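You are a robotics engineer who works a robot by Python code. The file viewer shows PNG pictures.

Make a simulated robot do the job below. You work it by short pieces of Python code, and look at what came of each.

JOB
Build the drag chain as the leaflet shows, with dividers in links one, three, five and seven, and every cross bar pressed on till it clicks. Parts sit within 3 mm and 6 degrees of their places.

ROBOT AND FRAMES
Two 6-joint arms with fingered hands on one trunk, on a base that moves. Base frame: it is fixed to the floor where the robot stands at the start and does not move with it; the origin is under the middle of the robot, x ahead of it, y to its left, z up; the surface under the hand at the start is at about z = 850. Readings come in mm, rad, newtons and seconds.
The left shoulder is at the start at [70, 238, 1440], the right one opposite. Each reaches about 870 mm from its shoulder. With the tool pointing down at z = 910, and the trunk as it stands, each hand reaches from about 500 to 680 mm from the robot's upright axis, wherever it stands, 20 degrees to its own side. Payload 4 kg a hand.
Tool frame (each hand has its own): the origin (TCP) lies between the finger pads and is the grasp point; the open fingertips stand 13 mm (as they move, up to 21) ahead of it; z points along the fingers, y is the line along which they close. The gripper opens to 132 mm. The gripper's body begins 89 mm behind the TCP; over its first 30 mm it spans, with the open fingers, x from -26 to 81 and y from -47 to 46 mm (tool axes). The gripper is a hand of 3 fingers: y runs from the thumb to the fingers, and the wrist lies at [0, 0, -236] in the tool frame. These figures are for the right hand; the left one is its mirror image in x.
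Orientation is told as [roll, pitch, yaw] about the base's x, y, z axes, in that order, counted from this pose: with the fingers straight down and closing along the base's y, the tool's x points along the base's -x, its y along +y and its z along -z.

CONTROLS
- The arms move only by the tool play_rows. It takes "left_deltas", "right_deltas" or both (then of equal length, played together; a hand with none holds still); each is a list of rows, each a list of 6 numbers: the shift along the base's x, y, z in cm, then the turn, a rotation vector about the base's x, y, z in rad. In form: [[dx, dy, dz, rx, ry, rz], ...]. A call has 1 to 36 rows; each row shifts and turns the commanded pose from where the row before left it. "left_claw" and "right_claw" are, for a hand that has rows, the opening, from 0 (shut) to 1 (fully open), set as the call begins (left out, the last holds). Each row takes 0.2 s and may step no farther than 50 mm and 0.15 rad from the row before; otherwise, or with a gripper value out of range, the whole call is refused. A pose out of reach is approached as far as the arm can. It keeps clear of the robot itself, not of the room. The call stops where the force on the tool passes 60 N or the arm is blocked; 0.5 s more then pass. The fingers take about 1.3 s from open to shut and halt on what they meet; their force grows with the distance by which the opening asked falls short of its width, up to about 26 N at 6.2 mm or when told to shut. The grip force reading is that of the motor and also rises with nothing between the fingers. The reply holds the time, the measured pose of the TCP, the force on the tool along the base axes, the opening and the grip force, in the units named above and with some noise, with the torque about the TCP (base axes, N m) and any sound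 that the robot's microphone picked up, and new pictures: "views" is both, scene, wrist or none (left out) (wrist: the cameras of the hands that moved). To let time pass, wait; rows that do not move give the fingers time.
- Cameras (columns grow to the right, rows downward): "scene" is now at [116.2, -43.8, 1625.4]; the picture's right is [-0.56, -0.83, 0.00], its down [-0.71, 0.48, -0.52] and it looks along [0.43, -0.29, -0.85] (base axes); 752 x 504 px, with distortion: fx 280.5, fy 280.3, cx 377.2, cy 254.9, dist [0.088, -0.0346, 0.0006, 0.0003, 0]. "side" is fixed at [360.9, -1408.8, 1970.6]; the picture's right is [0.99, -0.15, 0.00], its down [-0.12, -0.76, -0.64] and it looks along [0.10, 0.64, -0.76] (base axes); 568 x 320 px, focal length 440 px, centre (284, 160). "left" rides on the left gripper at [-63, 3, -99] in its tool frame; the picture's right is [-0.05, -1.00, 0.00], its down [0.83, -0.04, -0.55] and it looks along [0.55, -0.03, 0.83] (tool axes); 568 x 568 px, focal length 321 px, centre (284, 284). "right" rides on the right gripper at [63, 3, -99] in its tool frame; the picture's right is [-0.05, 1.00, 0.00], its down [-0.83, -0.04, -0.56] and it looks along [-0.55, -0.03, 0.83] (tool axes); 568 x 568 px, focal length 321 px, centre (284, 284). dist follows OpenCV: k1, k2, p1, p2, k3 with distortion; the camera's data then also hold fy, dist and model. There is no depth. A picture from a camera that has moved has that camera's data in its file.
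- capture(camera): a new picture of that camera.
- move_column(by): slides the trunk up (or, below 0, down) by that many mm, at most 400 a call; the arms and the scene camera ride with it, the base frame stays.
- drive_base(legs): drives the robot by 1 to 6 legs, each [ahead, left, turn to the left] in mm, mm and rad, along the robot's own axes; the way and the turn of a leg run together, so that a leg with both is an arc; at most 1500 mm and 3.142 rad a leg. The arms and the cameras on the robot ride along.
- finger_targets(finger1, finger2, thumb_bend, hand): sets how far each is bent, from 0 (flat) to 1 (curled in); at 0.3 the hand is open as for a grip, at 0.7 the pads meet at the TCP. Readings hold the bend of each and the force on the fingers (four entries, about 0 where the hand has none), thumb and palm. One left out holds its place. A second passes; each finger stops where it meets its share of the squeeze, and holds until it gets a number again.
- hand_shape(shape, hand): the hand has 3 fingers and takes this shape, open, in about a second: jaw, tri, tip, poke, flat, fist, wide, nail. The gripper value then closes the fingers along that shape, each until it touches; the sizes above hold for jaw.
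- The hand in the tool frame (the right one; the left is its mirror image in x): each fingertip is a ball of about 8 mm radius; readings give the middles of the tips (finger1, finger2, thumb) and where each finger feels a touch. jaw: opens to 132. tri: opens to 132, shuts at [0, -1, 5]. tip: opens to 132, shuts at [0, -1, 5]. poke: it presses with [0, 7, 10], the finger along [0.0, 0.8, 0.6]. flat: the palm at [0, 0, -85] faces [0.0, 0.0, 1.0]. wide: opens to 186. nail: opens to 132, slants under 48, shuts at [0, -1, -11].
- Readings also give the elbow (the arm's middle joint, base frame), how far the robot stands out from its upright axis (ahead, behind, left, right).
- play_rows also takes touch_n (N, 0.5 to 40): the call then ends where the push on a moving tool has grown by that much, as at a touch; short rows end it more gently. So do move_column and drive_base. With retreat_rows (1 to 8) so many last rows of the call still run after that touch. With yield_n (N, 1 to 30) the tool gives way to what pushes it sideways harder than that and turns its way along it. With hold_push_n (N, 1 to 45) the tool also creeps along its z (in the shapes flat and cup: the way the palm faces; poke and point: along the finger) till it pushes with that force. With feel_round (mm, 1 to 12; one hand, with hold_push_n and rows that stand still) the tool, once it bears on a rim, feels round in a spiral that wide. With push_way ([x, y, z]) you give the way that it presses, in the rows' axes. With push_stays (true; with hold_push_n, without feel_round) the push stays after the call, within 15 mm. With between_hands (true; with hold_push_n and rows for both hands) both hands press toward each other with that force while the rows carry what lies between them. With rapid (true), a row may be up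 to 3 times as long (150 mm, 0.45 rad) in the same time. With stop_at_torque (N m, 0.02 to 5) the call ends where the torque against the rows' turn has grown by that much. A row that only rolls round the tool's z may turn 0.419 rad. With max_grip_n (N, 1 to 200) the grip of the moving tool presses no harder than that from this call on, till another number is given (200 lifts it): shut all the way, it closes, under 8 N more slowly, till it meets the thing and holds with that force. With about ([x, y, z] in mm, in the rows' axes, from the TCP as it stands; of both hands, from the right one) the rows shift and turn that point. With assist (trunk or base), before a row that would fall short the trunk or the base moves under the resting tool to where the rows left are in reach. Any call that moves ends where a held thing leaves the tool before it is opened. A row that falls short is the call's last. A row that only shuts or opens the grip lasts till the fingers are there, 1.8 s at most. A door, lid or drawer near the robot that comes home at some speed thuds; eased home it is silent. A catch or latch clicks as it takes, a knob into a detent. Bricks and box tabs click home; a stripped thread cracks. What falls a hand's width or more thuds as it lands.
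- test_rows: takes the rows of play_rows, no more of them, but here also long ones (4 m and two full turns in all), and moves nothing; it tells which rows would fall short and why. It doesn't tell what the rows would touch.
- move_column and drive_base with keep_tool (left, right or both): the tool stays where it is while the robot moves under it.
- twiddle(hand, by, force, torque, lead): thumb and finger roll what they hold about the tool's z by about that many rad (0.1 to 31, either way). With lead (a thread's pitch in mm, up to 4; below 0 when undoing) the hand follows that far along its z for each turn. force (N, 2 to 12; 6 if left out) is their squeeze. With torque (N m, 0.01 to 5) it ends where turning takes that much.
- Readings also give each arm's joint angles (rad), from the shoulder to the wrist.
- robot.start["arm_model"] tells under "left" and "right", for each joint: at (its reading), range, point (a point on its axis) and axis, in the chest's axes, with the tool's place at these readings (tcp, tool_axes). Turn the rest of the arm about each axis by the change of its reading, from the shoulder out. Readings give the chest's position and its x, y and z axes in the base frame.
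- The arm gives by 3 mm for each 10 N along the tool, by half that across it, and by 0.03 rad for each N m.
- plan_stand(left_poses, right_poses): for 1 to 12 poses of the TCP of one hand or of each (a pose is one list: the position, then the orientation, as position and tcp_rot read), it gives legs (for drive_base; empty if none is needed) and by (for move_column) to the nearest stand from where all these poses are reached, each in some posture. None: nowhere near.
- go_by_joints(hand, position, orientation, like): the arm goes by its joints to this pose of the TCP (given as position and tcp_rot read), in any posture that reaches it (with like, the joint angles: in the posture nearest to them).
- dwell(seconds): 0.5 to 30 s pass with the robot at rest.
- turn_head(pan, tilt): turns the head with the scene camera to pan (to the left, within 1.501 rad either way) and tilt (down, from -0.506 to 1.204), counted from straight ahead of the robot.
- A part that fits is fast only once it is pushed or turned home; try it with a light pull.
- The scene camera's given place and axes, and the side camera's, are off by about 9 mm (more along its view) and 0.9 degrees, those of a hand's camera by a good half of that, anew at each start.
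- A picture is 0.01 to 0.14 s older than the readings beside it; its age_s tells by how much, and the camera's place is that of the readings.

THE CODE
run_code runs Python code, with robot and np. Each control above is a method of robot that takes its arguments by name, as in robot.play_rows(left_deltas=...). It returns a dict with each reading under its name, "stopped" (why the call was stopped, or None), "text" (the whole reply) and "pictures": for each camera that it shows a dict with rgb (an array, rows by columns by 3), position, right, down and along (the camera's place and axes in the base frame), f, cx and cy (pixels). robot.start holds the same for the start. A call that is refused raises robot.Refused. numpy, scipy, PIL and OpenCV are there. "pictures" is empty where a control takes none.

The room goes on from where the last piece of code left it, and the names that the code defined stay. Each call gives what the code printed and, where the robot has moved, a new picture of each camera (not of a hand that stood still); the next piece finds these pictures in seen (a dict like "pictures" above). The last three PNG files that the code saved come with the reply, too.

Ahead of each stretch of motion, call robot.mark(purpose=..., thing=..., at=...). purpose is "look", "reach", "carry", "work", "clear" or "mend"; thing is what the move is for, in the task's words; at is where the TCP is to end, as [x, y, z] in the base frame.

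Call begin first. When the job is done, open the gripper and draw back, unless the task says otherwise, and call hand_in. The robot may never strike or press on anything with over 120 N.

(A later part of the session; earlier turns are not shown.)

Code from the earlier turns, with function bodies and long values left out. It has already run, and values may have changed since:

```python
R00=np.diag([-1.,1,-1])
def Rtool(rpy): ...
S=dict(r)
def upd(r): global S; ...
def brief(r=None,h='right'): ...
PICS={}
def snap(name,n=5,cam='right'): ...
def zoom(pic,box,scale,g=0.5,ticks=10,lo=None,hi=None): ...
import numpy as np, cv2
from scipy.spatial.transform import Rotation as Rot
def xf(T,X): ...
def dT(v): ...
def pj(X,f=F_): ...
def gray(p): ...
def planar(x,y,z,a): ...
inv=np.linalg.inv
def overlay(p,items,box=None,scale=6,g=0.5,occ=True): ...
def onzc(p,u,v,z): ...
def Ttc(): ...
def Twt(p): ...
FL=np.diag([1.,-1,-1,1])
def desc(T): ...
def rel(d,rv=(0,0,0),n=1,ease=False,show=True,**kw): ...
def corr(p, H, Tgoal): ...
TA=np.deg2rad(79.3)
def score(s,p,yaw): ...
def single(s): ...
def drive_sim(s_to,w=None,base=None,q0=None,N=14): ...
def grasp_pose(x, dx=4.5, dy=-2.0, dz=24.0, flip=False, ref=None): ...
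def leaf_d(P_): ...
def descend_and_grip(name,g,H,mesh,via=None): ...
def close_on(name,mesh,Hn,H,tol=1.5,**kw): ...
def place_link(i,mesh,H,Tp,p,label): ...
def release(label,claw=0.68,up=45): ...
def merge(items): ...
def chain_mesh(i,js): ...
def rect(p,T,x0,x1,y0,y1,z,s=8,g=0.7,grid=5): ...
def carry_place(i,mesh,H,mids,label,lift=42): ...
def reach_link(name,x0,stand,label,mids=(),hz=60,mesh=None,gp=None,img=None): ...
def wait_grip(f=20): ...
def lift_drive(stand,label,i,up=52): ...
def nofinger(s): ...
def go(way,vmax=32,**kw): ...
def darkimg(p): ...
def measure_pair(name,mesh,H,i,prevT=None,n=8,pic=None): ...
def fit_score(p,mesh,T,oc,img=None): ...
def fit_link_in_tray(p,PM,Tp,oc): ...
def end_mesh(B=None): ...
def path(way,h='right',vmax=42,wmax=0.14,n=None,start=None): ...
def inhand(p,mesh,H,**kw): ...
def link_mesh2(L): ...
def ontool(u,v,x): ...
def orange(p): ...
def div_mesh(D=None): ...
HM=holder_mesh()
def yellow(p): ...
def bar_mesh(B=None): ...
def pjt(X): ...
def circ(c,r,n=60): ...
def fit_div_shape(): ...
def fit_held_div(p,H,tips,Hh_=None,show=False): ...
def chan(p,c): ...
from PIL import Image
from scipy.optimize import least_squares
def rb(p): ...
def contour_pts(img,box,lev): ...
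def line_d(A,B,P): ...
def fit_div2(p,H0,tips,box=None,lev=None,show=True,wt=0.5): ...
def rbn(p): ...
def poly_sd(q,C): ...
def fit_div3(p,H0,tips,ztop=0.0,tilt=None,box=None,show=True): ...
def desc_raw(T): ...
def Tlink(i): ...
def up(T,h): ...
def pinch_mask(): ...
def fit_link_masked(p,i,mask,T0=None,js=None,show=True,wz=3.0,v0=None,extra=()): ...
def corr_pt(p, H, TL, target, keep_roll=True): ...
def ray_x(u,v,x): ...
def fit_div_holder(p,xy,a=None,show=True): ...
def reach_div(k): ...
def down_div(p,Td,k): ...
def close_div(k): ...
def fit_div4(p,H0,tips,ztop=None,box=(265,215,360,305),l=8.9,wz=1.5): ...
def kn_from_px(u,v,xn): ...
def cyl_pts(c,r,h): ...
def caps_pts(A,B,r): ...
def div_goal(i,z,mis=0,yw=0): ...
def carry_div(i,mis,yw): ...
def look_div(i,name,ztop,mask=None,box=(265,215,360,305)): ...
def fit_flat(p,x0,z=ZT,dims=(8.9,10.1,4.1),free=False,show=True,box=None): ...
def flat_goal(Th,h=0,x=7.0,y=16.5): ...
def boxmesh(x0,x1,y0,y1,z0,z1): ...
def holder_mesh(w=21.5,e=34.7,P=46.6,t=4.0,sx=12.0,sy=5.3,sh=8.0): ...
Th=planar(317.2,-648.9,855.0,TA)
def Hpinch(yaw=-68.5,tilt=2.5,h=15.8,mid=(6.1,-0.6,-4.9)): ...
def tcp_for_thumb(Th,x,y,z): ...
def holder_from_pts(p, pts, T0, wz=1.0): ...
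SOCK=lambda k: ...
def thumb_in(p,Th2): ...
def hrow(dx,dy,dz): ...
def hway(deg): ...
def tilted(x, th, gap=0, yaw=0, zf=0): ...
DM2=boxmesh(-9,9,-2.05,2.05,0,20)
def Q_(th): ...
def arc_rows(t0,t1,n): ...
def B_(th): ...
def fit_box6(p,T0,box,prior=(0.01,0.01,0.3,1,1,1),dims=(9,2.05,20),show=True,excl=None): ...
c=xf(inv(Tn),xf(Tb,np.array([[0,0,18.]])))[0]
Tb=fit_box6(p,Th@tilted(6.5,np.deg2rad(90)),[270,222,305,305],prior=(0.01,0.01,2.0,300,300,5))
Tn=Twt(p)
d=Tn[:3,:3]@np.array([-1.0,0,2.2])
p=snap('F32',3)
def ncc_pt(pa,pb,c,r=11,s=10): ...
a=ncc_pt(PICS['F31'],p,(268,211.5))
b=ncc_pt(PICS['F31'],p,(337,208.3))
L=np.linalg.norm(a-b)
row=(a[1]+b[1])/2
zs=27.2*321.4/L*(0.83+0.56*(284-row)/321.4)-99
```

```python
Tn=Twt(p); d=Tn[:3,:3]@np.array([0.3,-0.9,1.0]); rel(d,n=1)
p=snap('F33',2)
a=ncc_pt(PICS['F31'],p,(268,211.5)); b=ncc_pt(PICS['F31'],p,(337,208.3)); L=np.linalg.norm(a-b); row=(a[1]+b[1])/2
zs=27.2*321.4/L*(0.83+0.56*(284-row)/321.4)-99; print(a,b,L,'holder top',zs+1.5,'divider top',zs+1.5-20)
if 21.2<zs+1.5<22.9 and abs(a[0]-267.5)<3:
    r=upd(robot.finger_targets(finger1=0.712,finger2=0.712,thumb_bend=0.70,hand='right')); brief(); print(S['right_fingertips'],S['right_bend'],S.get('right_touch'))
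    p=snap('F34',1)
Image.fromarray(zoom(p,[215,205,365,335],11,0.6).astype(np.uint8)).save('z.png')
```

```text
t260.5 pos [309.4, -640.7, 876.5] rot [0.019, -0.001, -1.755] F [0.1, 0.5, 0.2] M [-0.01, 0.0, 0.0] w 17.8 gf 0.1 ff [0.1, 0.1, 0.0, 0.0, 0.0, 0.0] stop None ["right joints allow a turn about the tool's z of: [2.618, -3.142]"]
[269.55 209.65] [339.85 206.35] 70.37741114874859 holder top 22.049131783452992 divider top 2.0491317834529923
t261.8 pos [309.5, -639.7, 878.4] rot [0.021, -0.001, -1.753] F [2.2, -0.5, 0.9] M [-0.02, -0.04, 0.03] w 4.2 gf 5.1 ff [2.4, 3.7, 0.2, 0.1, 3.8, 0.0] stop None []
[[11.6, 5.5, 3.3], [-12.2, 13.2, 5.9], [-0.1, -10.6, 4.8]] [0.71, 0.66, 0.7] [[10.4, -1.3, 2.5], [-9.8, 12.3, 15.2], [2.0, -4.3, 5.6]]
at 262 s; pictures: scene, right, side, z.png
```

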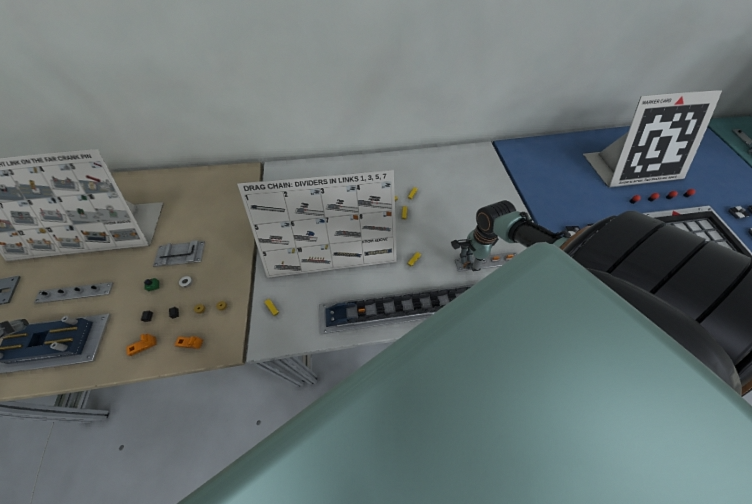

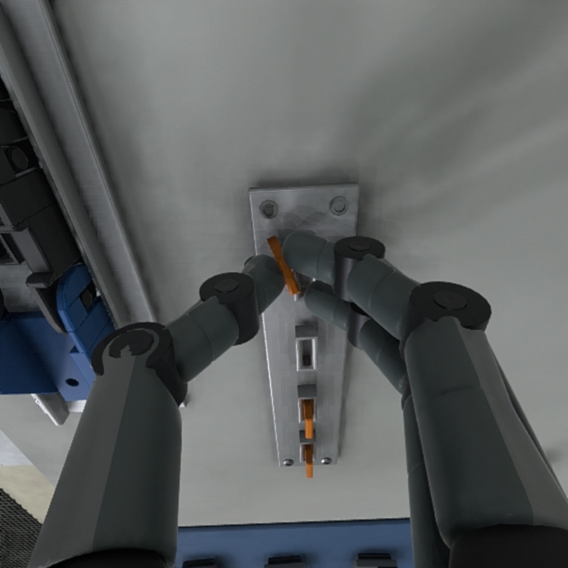

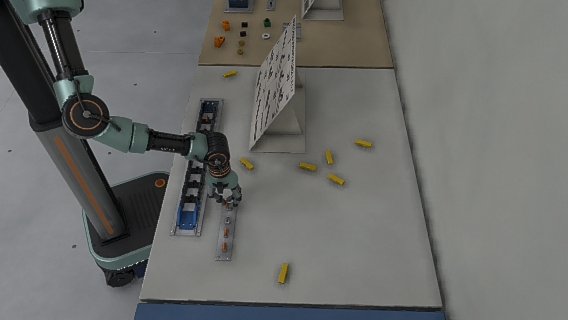

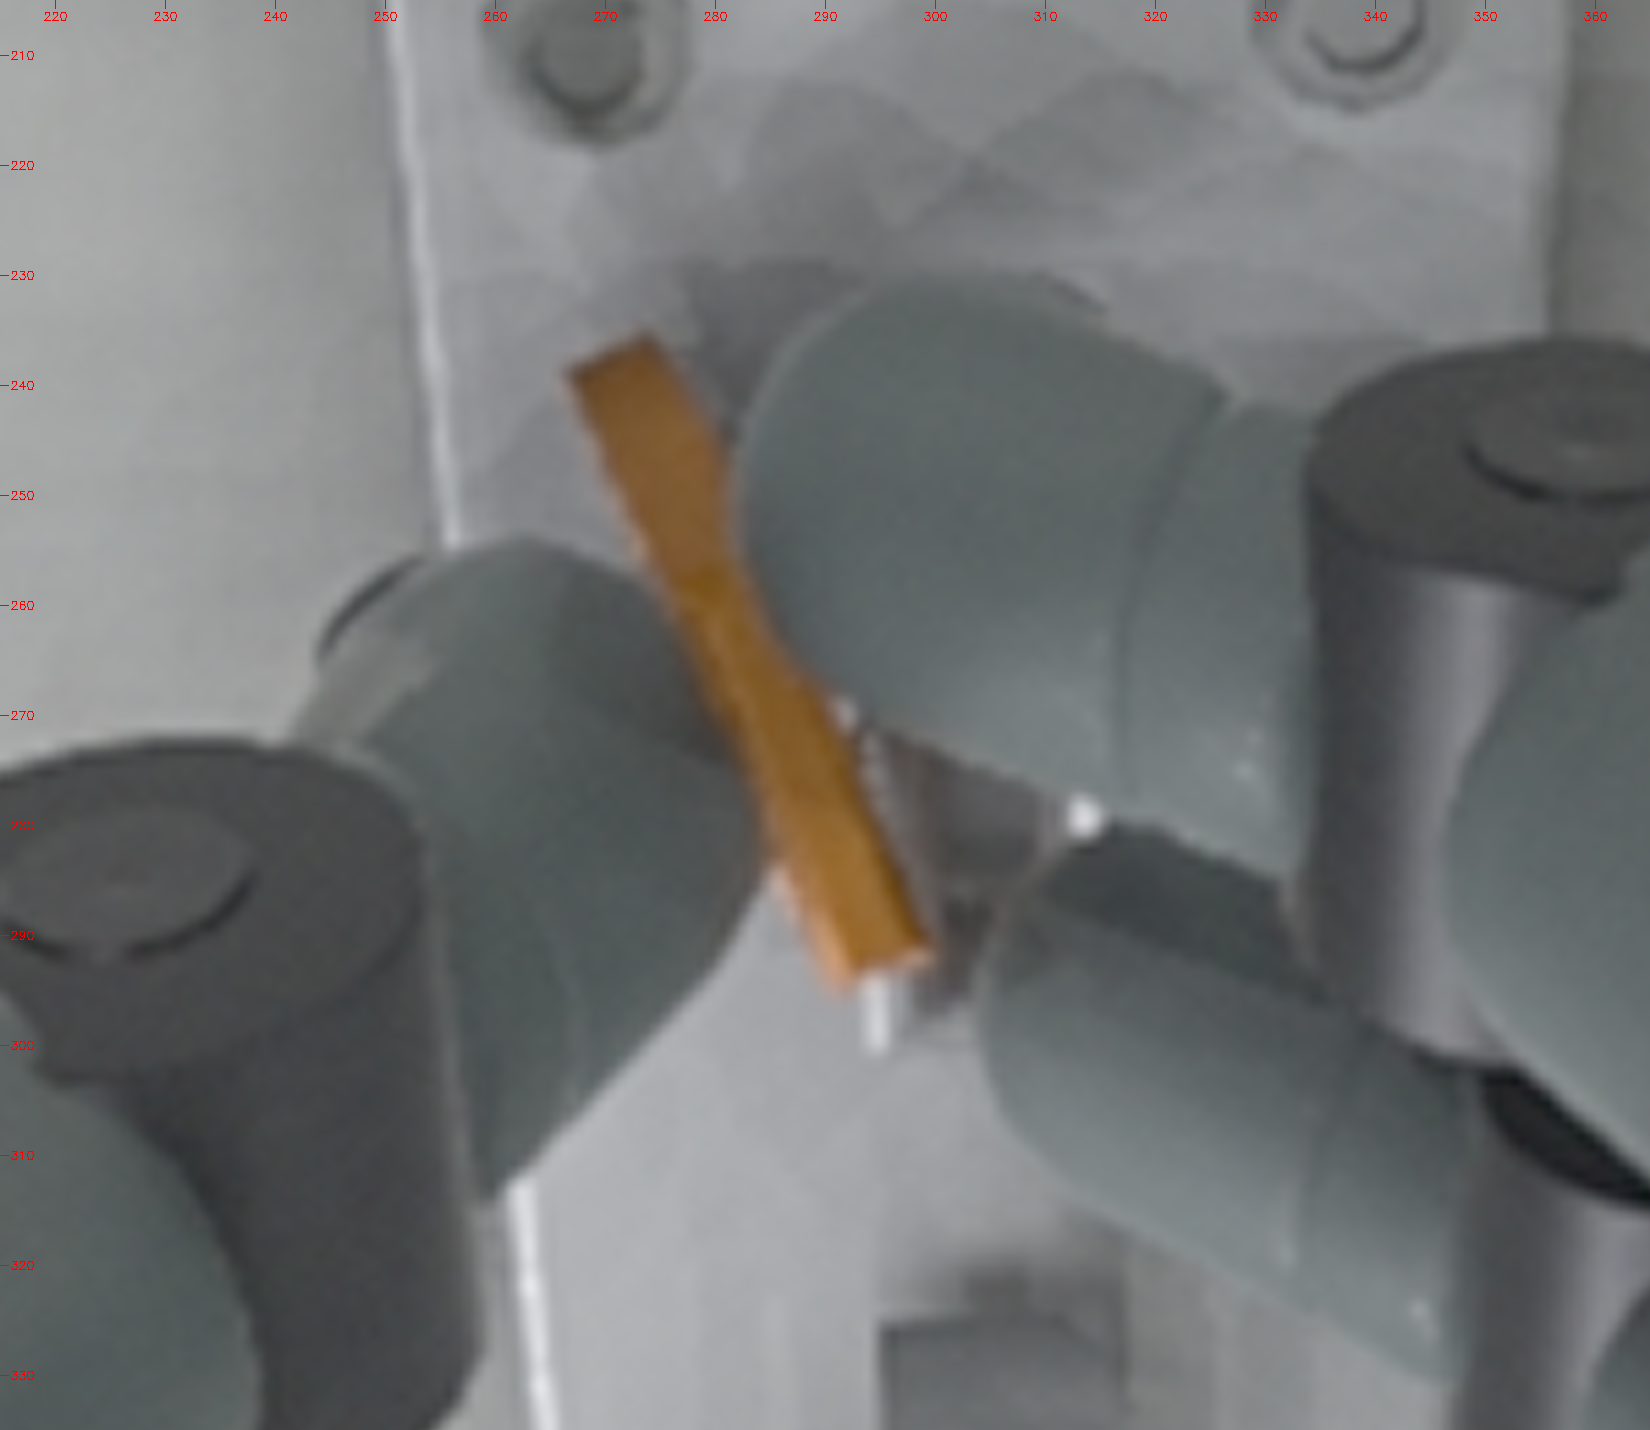

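```python
r=upd(robot.play_rows(right_deltas=[[0,0,0.07,0,0,0]]*3+[[0]*6]*2)); brief(); print(S['right_fingertips'],S['right_bend'],S.get('right_touch'))
p=snap('F35',1)
Image.fromarray(zoom(p,[215,205,365,335],11,0.6).astype(np.uint8)).save('z.png')
```

```text
t263.3 pos [310.0, -640.8, 880.1] rot [0.019, -0.001, -1.755] F [-0.3, 0.2, 0.9] M [0.0, 0.01, -0.04] w 6.9 gf 1.2 ff [0.3, 1.2, 0.1, 0.0, 1.4, 0.0] stop None ["right joints allow a turn about the tool's z of: [2.618, -3.142]"]
[[11.7, 8.7, 4.5], [-12.2, 6.9, 3.4], [-0.7, -8.6, 4.5]] [0.7, 0.71, 0.7] [[10.9, 2.0, 4.1], [-5.6, 3.4, 3.9], [0.4, -1.5, 5.4]]
at 263 s; pictures: scene, side, z.png
```

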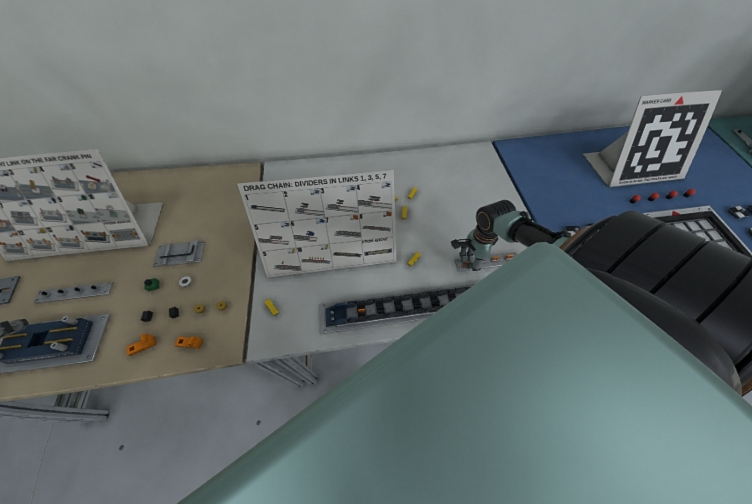

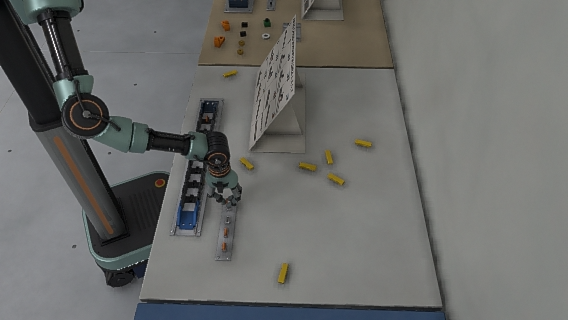

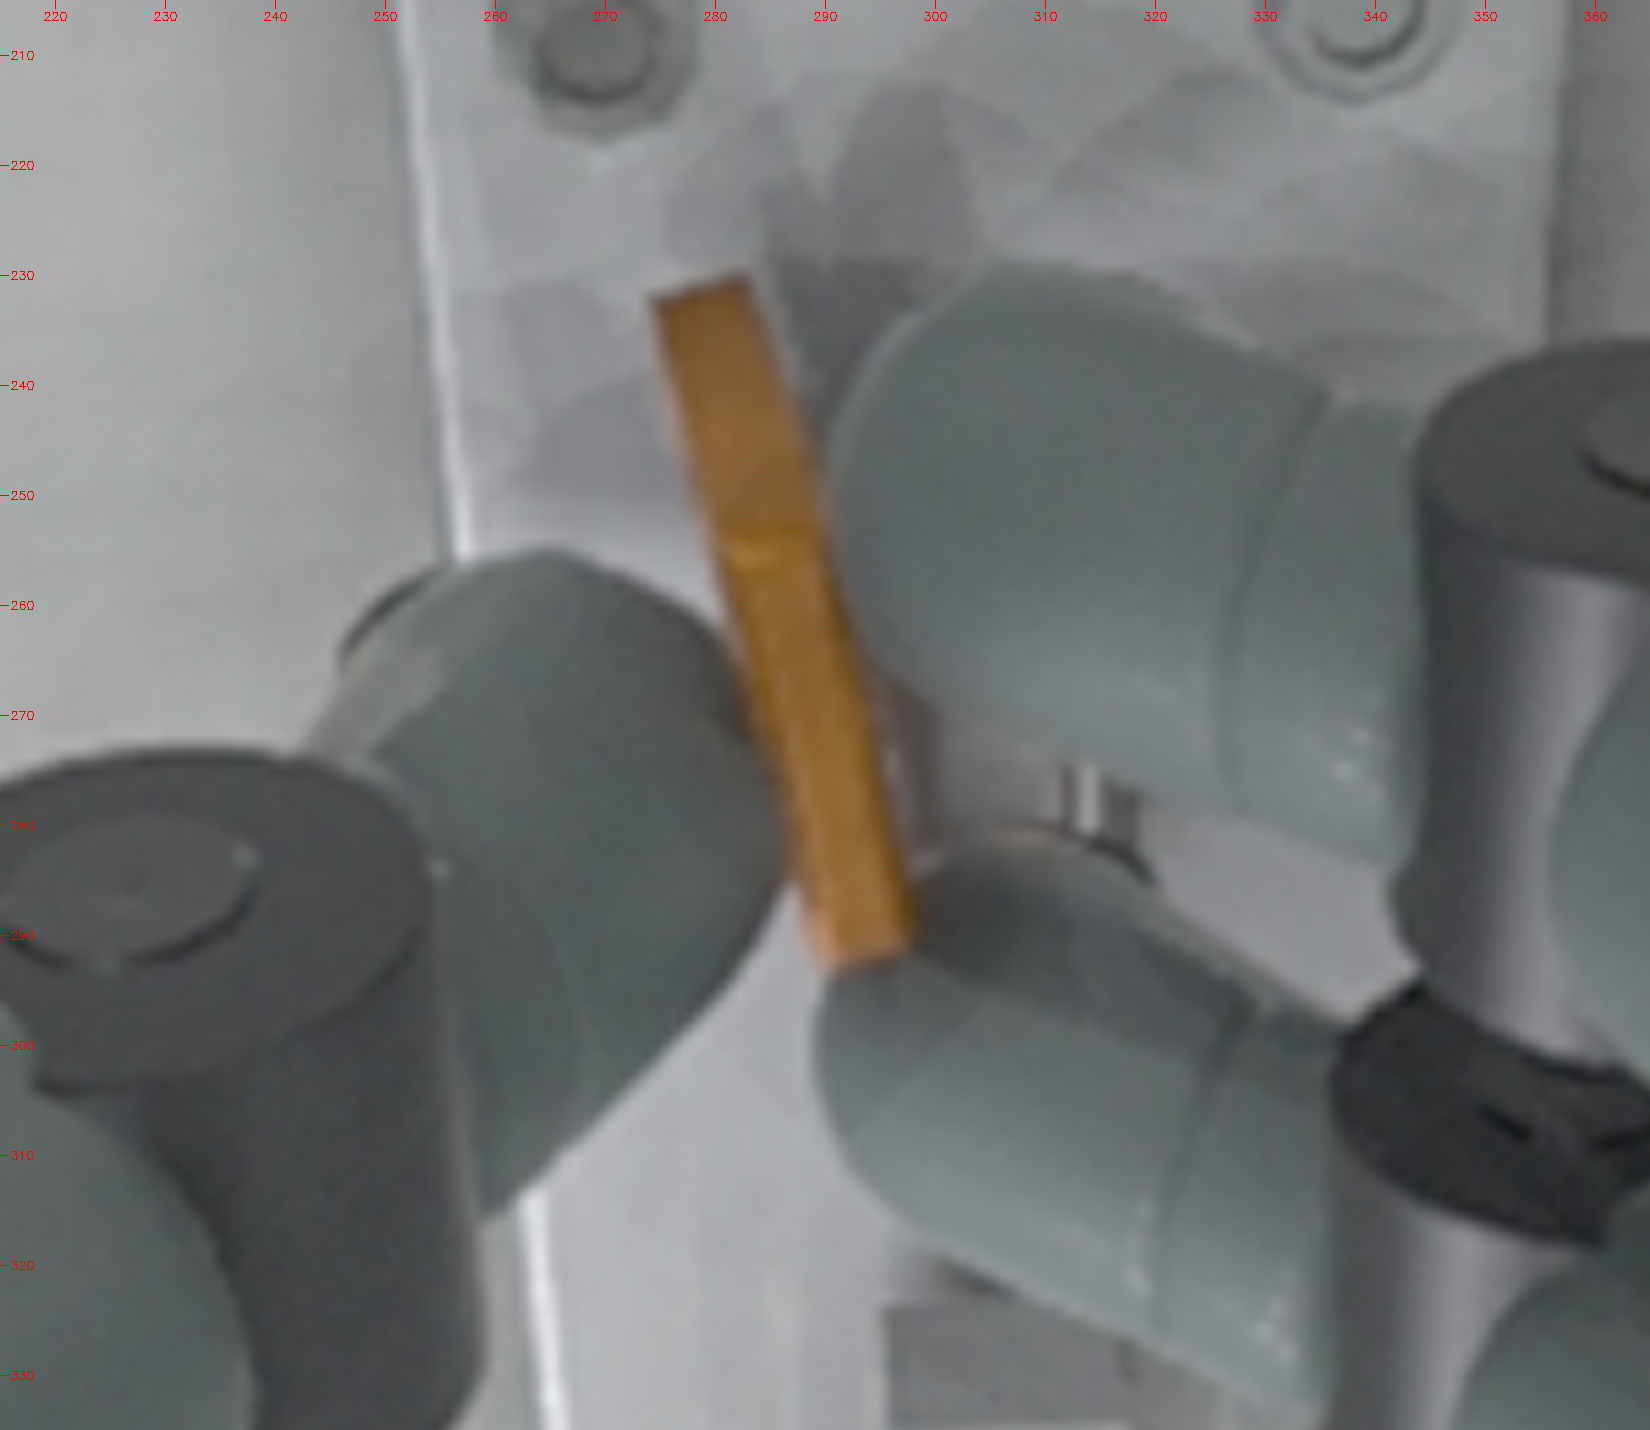

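```python
p=snap('F36',5)
Tn=Twt(p)
H0=planar(3,0,-22,np.deg2rad(-10))
def fit_hand_box(p,H0,box,ztop,excl=None,wz=2.0):
    d=rb(p); sub_=d[box[1]:box[3],box[0]:box[2]]; C=contour_pts(d,box,(np.percentile(sub_,93)+np.percentile(sub_,20))*0.42)[::3]
    if excl is not None: C=C[~excl(C)]
    K=np.array([[sx*9,sy*2.0,z] for sx in (-1,1) for sy in (-1,1) for z in (0,20)]); T0=inv(Ttc())@FL@H0; v=np.zeros(6)
    for fs in (3,1,0.4):
        def f(v):
            T=T0@dT(v); r=poly_sd(pj(xf(T,K)),C)+0.15; top=xf(FL@Ttc()@T,np.array([[0,0,20.]]))[0]
            return np.r_[np.sign(r)*fs*np.sqrt(np.log1p((r/fs)**2)),v*[.01,.01,.01,1,8,1],(top[2]-ztop)*wz]
        o=least_squares(f,v,x_scale=[1,1,1,.03,.03,.03]); v=o.x
    H=FL@Ttc()@T0@dT(v); print('in hand',desc(H),'top',xf(H,np.array([[0,0,20.]]))[0].round(1),np.median(np.abs(o.fun)).round(2)); return H
for wz in (0.01,2): Hx=fit_hand_box(p,H0,[262,220,310,303],-2.0,wz=wz)
a=ncc_pt(PICS['F31'],p,(268,211.5)); b=ncc_pt(PICS['F31'],p,(337,208.3)); L=np.linalg.norm(a-b); row=(a[1]+b[1])/2
print(a,b,L,'holder top',27.2*321.4/L*(0.83+0.56*(284-row)/321.4)-99+1.5)
# the holder's own marks, from the picture with the free view
q=PICS['F30']; zt=Twt(q)[2,3]-23.8
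P=[onzc(q,*px,zt+z) for px,z in [((268,211.5),1.5),((337,208.3),1.5),((291.5,254.5),8),((317,253.3),8),((292.5,301),8),((316.5,299.3),8)]]
P=np.array(P); cen=P[2:].mean(0); ax=(P[2]+P[3]-P[4]-P[5]); ang=np.arctan2(ax[1],ax[0]); print(cen,np.rad2deg(ang),np.rad2deg(np.arctan2(*(P[0]-P[1])[[1,0]]))-90)
Tq=planar(cen[0],cen[1],zt,TA); SCREW=xf(inv(Tq),P[:2]); print(SCREW.round(2),xf(inv(Tq),P[2:]).round(1))
Th3=holder_from_pts(p,[(a,SCREW[0]),(b,SCREW[1])],Tq,wz=0.05)
print('divider in holder',desc(inv(Th3)@Twt(p)@FL@Hx))
Image.fromarray(overlay(p,[(DM2,Twt(p)@FL@Hx),(HM,Th3)],box=[245,195,350,315],scale=11,occ=False).astype(np.uint8)).save('z.png')
```

```text
in hand [  3.5    2.04 -18.76   7.99   4.21   9.52] top [ 5.4 -0.5  1. ] 0.15
in hand [  2.39   2.25 -21.67   8.28   0.37   8.8 ] top [ 3.  -0.6 -1.9] 0.17
[269.25 208.85] [338.25 205.65] 69.07416304234167 holder top 24.470097485445933
[ 316.47 -649.42  864.78] 78.8284076239229 78.97491255560959
[[ 28.55  13.82   1.5 ]
 [ 28.4  -13.87   1.5 ]] [[ 12.    5.2   8. ]
 [ 11.9  -5.4   8. ]
 [-12.1   5.6   8. ]
 [-11.8  -5.4   8. ]]
holder [-0.94  0.28 -0.88  0.  ] [-0.  -0.1  0.   0.1 -0.   0. ]
divider in holder [10.11  9.25  2.69  7.24  0.67  9.06]
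at 263 s; pictures: z.png
```

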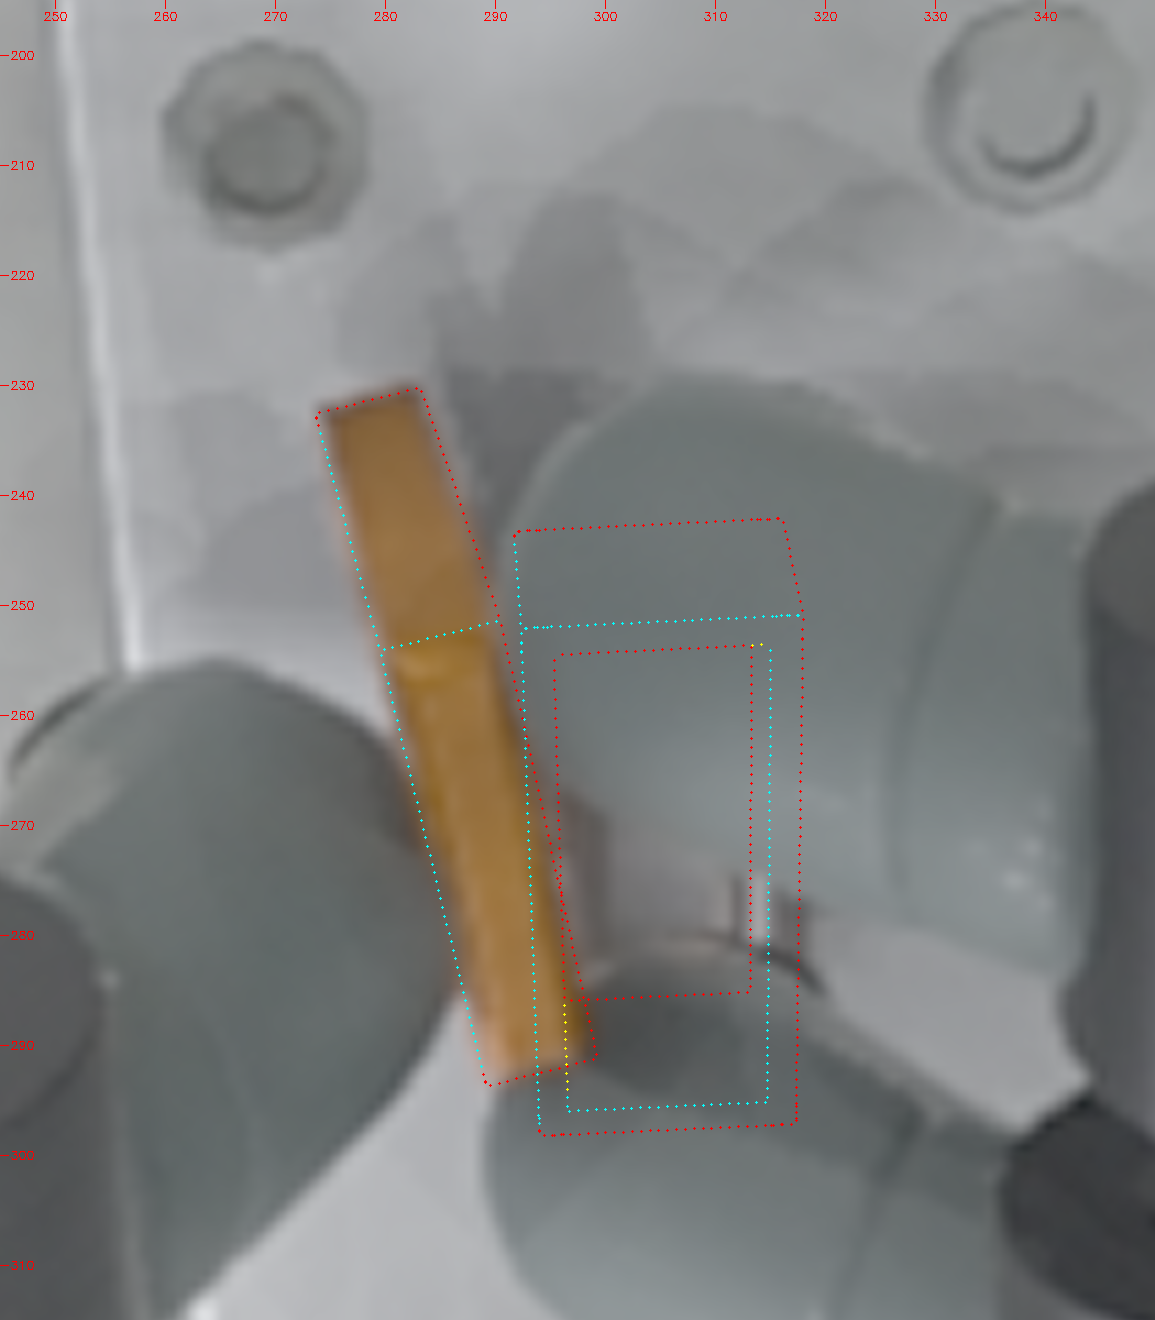

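```python
r=upd(robot.finger_targets(thumb_bend=0.71,hand='right')); brief(); print(S['right_fingertips'],S['right_bend'],S.get('right_touch'))
p=snap('F37',2); Hx=fit_hand_box(p,Hx,[262,220,312,303],-2.0)
rel([0,0,10],n=4); print(S['right_fingertips'],S['right_bend'],S.get('right_touch'))
p=snap('F38',4); Hx=fit_hand_box(p,Hx,[262,220,312,303],-2.0)
Image.fromarray(overlay(p,[(DM2,Twt(p)@FL@Hx),(HM,Th3)],box=[245,185,350,305],scale=11,occ=False).astype(np.uint8)).save('z.png')
```

```text
t264.2 pos [309.2, -640.4, 880.3] rot [0.018, -0.001, -1.754] F [-1.9, -0.8, 0.2] M [0.0, 0.0, 0.01] w 3.3 gf 5.5 ff [3.3, 2.1, 0.0, 0.0, 6.0, 0.0] stop None []
[[12.0, 6.8, 4.1], [-12.0, 3.9, 4.7], [0.1, -8.4, 3.6]] [0.71, 0.72, 0.71] [[8.9, 1.1, 2.8], [-4.4, 1.1, 4.4], [1.5, -1.2, 5.0]]
in hand [  2.3    3.86 -21.31  14.79  -1.8   21.84] top [ 3.6 -1.1 -2. ] 0.3
t265.5 pos [310.0, -639.9, 889.5] rot [0.019, 0.0, -1.753] F [0.2, 0.0, 0.4] M [0.01, -0.03, 0.01] w 4.2 gf 0.6 ff [0.9, 0.1, 0.1, 0.1, 1.0, 0.1] stop None ["right joints allow a turn about the tool's z of: [2.618, -3.142]"]
[[11.9, 7.5, 5.2], [-11.9, 2.9, 4.6], [0.3, -9.4, 4.9]] [0.71, 0.72, 0.7] [[7.1, 0.9, 4.0], None, [2.4, -1.7, 4.9]]
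in hand [  2.99   0.79 -21.84   8.38  -1.7   36.64] top [ 4.3 -1.9 -2.1] 0.32
at 265 s; pictures: scene, right, side, z.png
```

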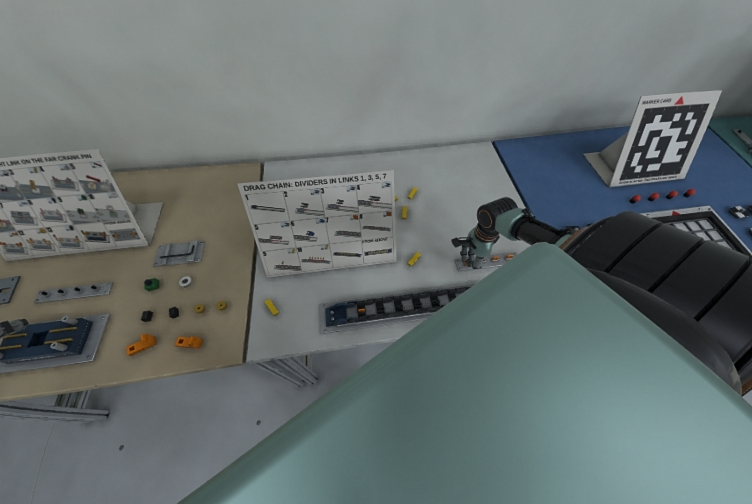

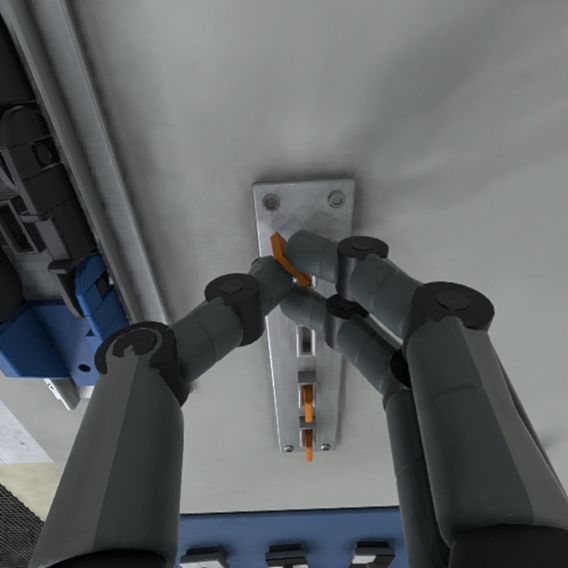

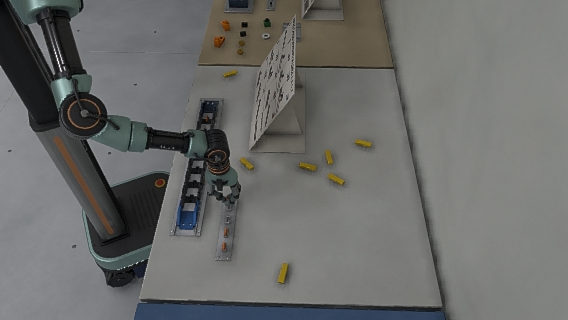

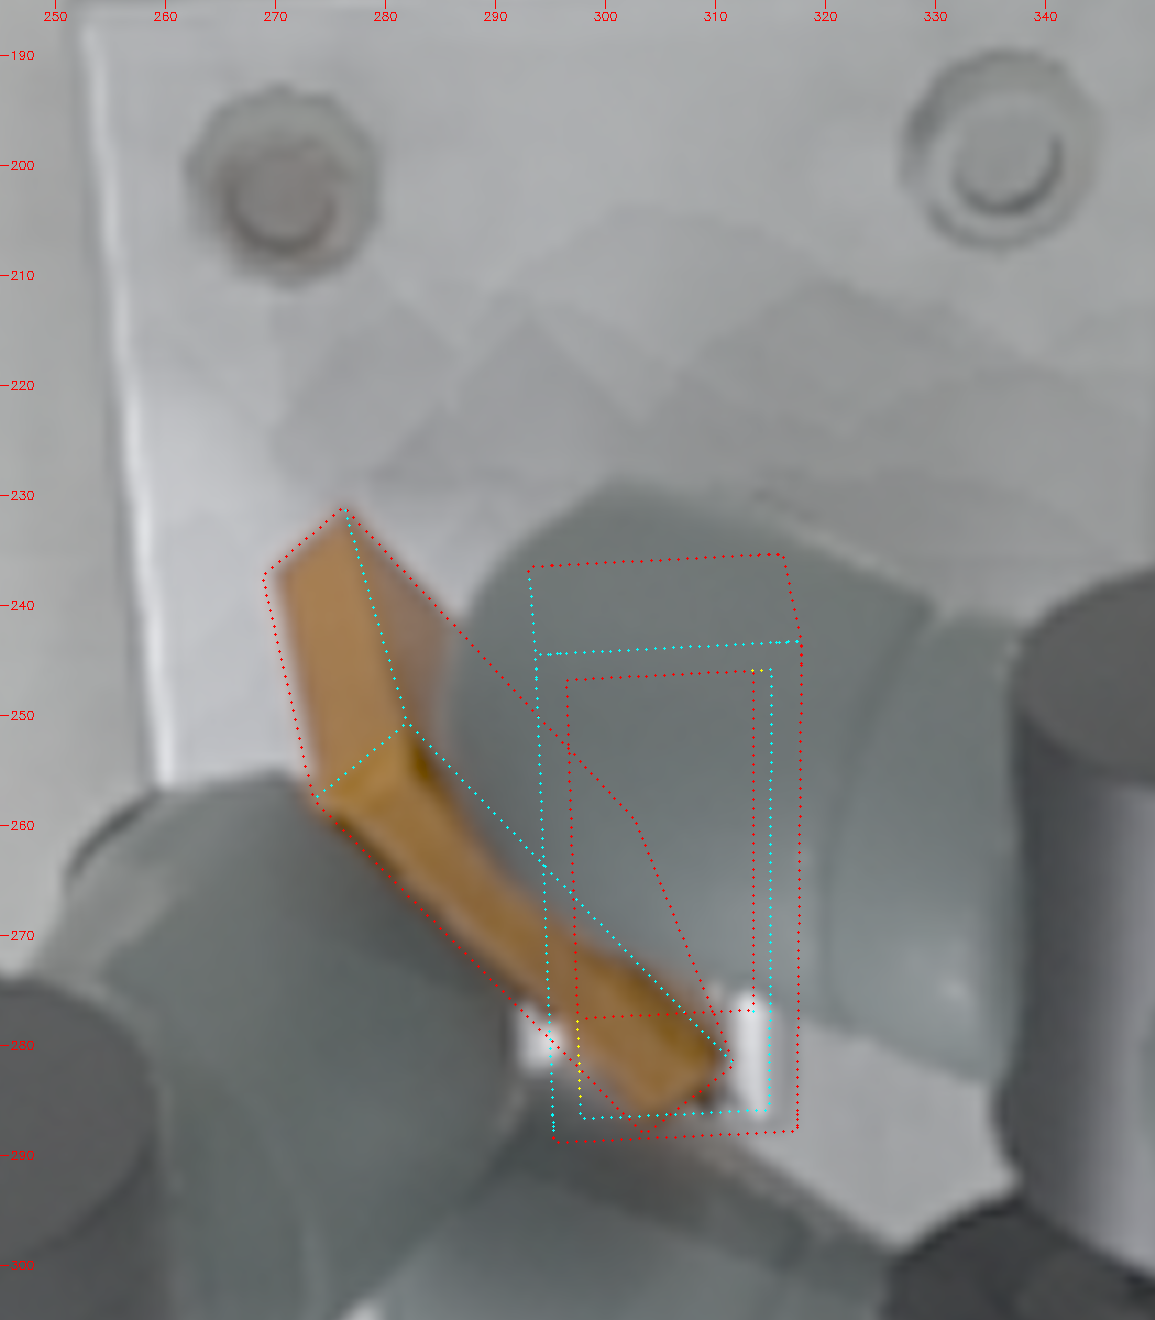

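```python
a=ncc_pt(PICS['F36'],p,(269.25,208.85),s=12); b=ncc_pt(PICS['F36'],p,(338.25,205.65),s=12); print(a,b)
Th3=holder_from_pts(p,[(a,SCREW[0]),(b,SCREW[1])],Tq,wz=0.3)
Hx=fit_hand_box(p,Hx,[262,220,318,295],-2.0,excl=lambda C:(np.linalg.norm(C-[306,250],axis=1)<23.5)|(np.linalg.norm(C-[269,278],axis=1)<25))
print('divider in holder',desc(inv(Th3)@Twt(p)@FL@Hx))
Tg=Th3@planar(0,0,11.0,0)@dT([0,0,0,np.deg2rad(1.5),0,0])
d,rv=corr(p,Hx,Tg); print(d,rv)
p0=np.r_[S['right_position'],S['right_tcp_rot']]
e=Rot.from_matrix(Rot.from_rotvec(rv).as_matrix()@Rtool(p0[3:])@R00).as_euler('xyz'); g=np.r_[p0[:3]+d,e]; print(g)
go([g],n=8,check=True); print(S['right_fingertips'],S.get('right_touch'))
p=snap('F39',4); Hx=fit_hand_box(p,Hx,[262,220,318,295],-2.0,excl=lambda C:(np.linalg.norm(C-[306,250],axis=1)<23.5)|(np.linalg.norm(C-[269,278],axis=1)<25))
Image.fromarray(overlay(p,[(DM2,Twt(p)@FL@Hx),(HM,Th3)],box=[195,165,350,305],scale=10,occ=False).astype(np.uint8)).save('z.png')
```

```text
[270.7 202.6] [335.8 199.3]
holder [-0.29  0.75 -0.48  0.  ] [-0.1 -0.1  0.1  0.1 -0.1  0. ]
in hand [  3.04   0.82 -21.73   8.56  -1.68  36.19] top [ 4.3 -1.9 -2. ] 0.15
divider in holder [11.28  8.2  11.24  7.81 -0.99 36.27]
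[  1.92 -11.13  -0.48] [-0.   -0.11 -0.63]
[ 311.92 -651.03  889.02    0.12    0.05   -2.38]
t267.6 pos [311.8, -652.4, 888.8] rot [0.124, 0.05, -2.384] F [0.7, 0.3, 0.3] M [0.0, 0.0, 0.0] w 4.2 gf 1.7 ff [0.9, 0.0, 0.0, 0.0, 1.2, 0.1] stop None ["right joints allow a turn about the tool's z of: [1.92, -4.014]"]
[[12.2, 5.8, 3.8], [-12.1, 1.9, 2.7], [0.2, -10.3, 3.0]] [[6.8, 0.6, 4.4], None, [1.4, -3.7, 2.9]]
in hand [  4.66   1.24 -21.91   1.5   -4.03  37.53] top [ 3.9 -0.  -2. ] 0.32
at 268 s; pictures: scene, right, side, z.png
```

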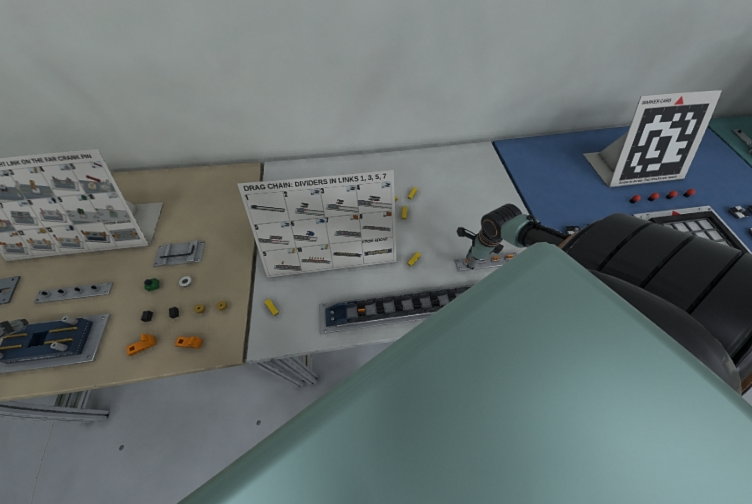

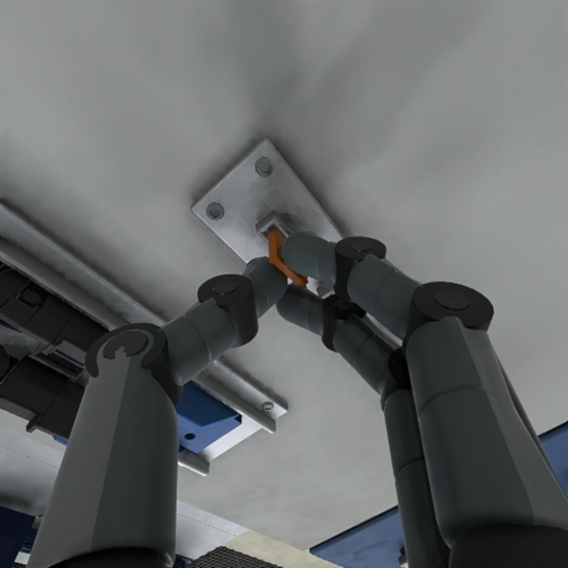

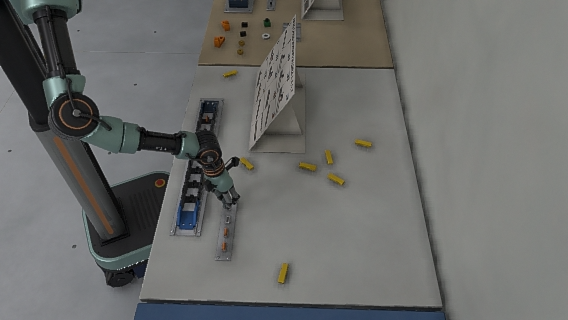

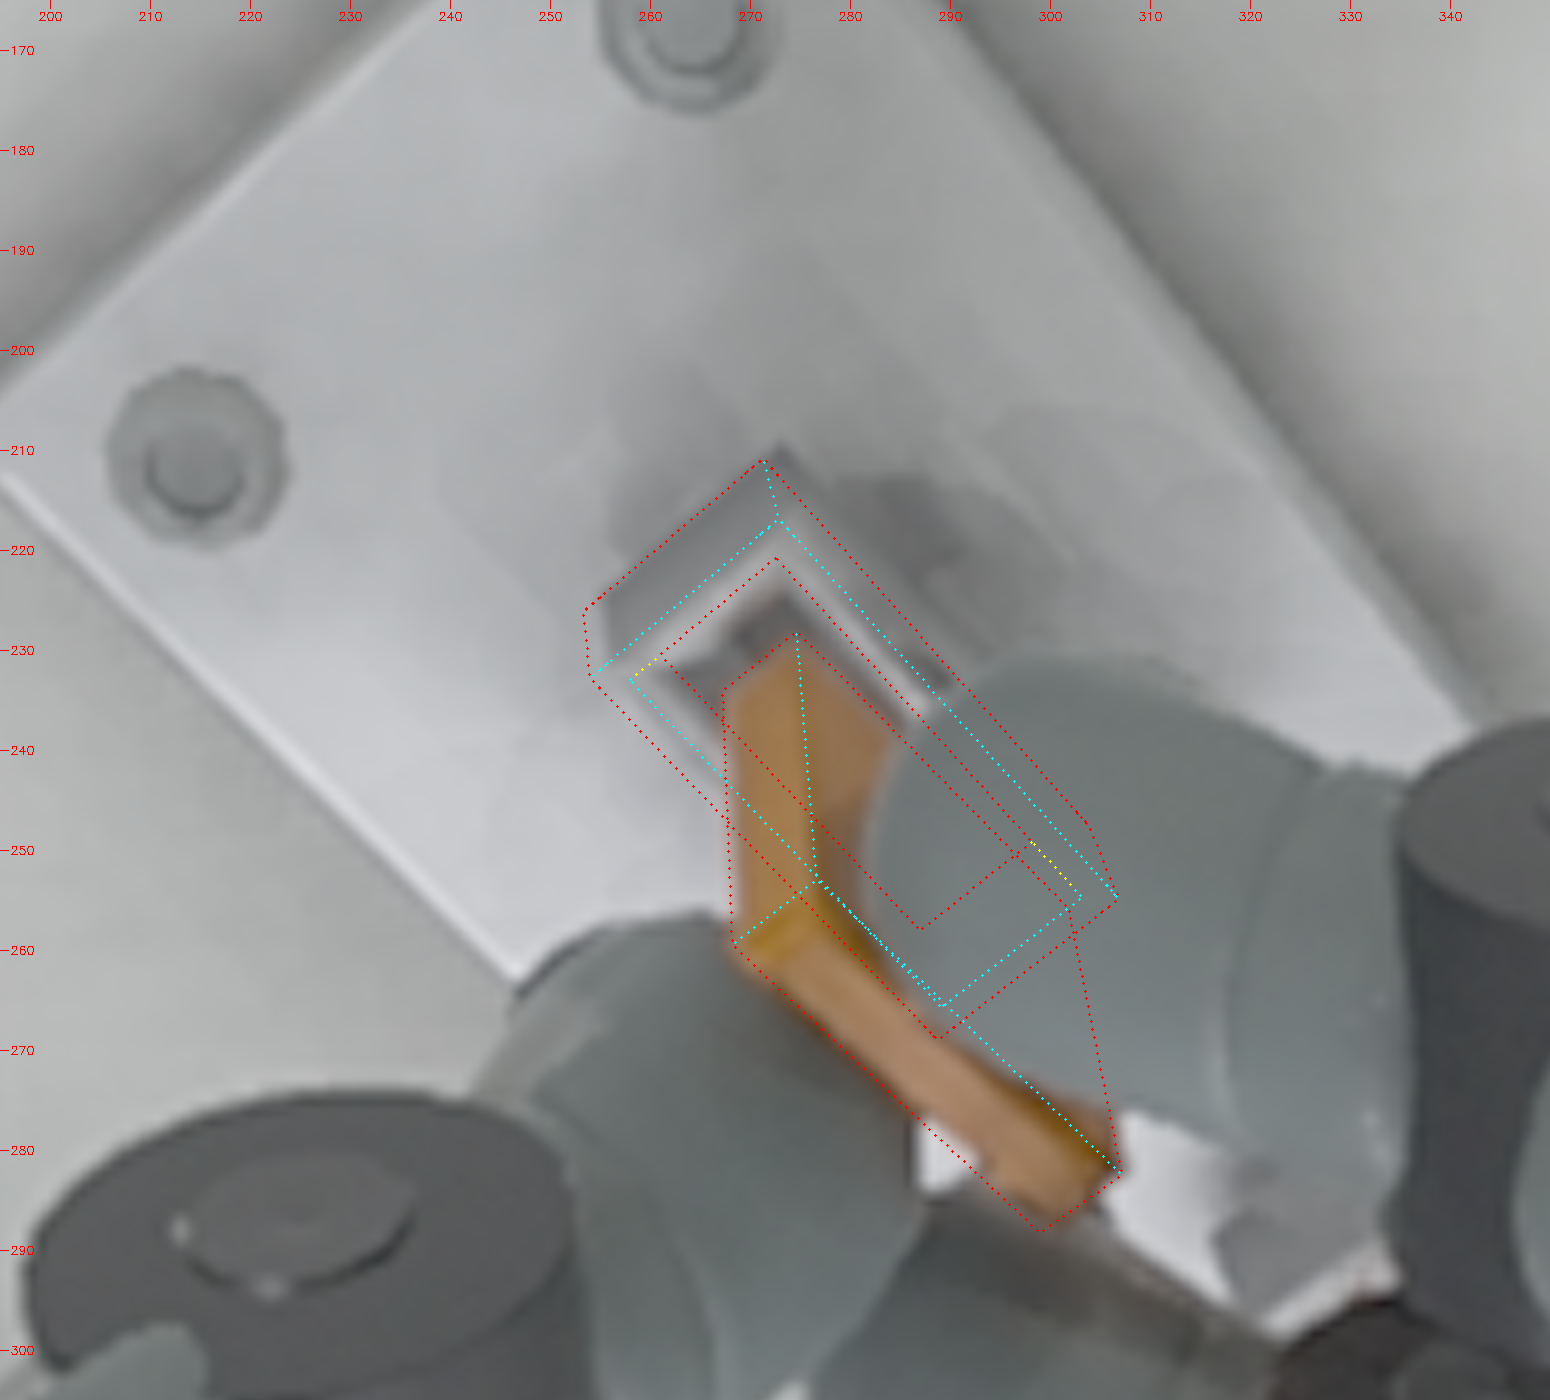

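```python
Th3=holder_from_pts(p,[((214.7,211.3),SCREW[0]),((264,167.5),SCREW[1]),((273,209.7),[12,-5.3,0])],Th3,wz=0.5)
print('divider in holder',desc(inv(Th3)@Twt(p)@FL@Hx))
Tg=Th3@planar(0,0,9.3,0)@dT([0,0,0,np.deg2rad(-1.5),np.deg2rad(-1.5),0])
d,rv=corr(p,Hx,Tg); print(d,rv)
r=upd(robot.play_rows(right_deltas=[list(np.r_[d/20,rv/2])]*2)); brief()
p=snap('F40',3); Hx=fit_hand_box(p,Hx,[258,220,318,295],-2.0,excl=lambda C:(np.linalg.norm(C-[303,251],axis=1)<23.5)|(np.linalg.norm(C-[265,279],axis=1)<25))
Image.fromarray(overlay(p,[(DM2,Twt(p)@FL@Hx),(HM,Th3)],box=[195,155,350,305],scale=10,occ=False).astype(np.uint8)).save('z.png')
```

```text
holder [-0.39 -1.   -0.22 -0.  ] [-0.1  0.  -0.3  0.   0.4 -0.  -0.1 -0.1]
divider in holder [ 0.52 -0.67 12.12 -5.9  -1.87  1.74]
[ 0.85 -0.41 -2.5 ] [ 0.01  0.08 -0.03]
t268.5 pos [313.0, -650.7, 886.1] rot [0.062, -0.003, -2.411] F [0.0, -0.6, 0.1] M [0.01, -0.01, -0.01] w 4.2 gf 1.3 ff [0.9, 0.0, 0.0, 0.0, 1.3, 0.0] stop None ["right joints allow a turn about the tool's z of: [1.92, -3.84]"]
in hand [  4.7    1.16 -21.98   0.88  -4.27  37.34] top [ 3.7  0.  -2. ] 0.28
at 268 s; pictures: scene, right, side, z.png
```

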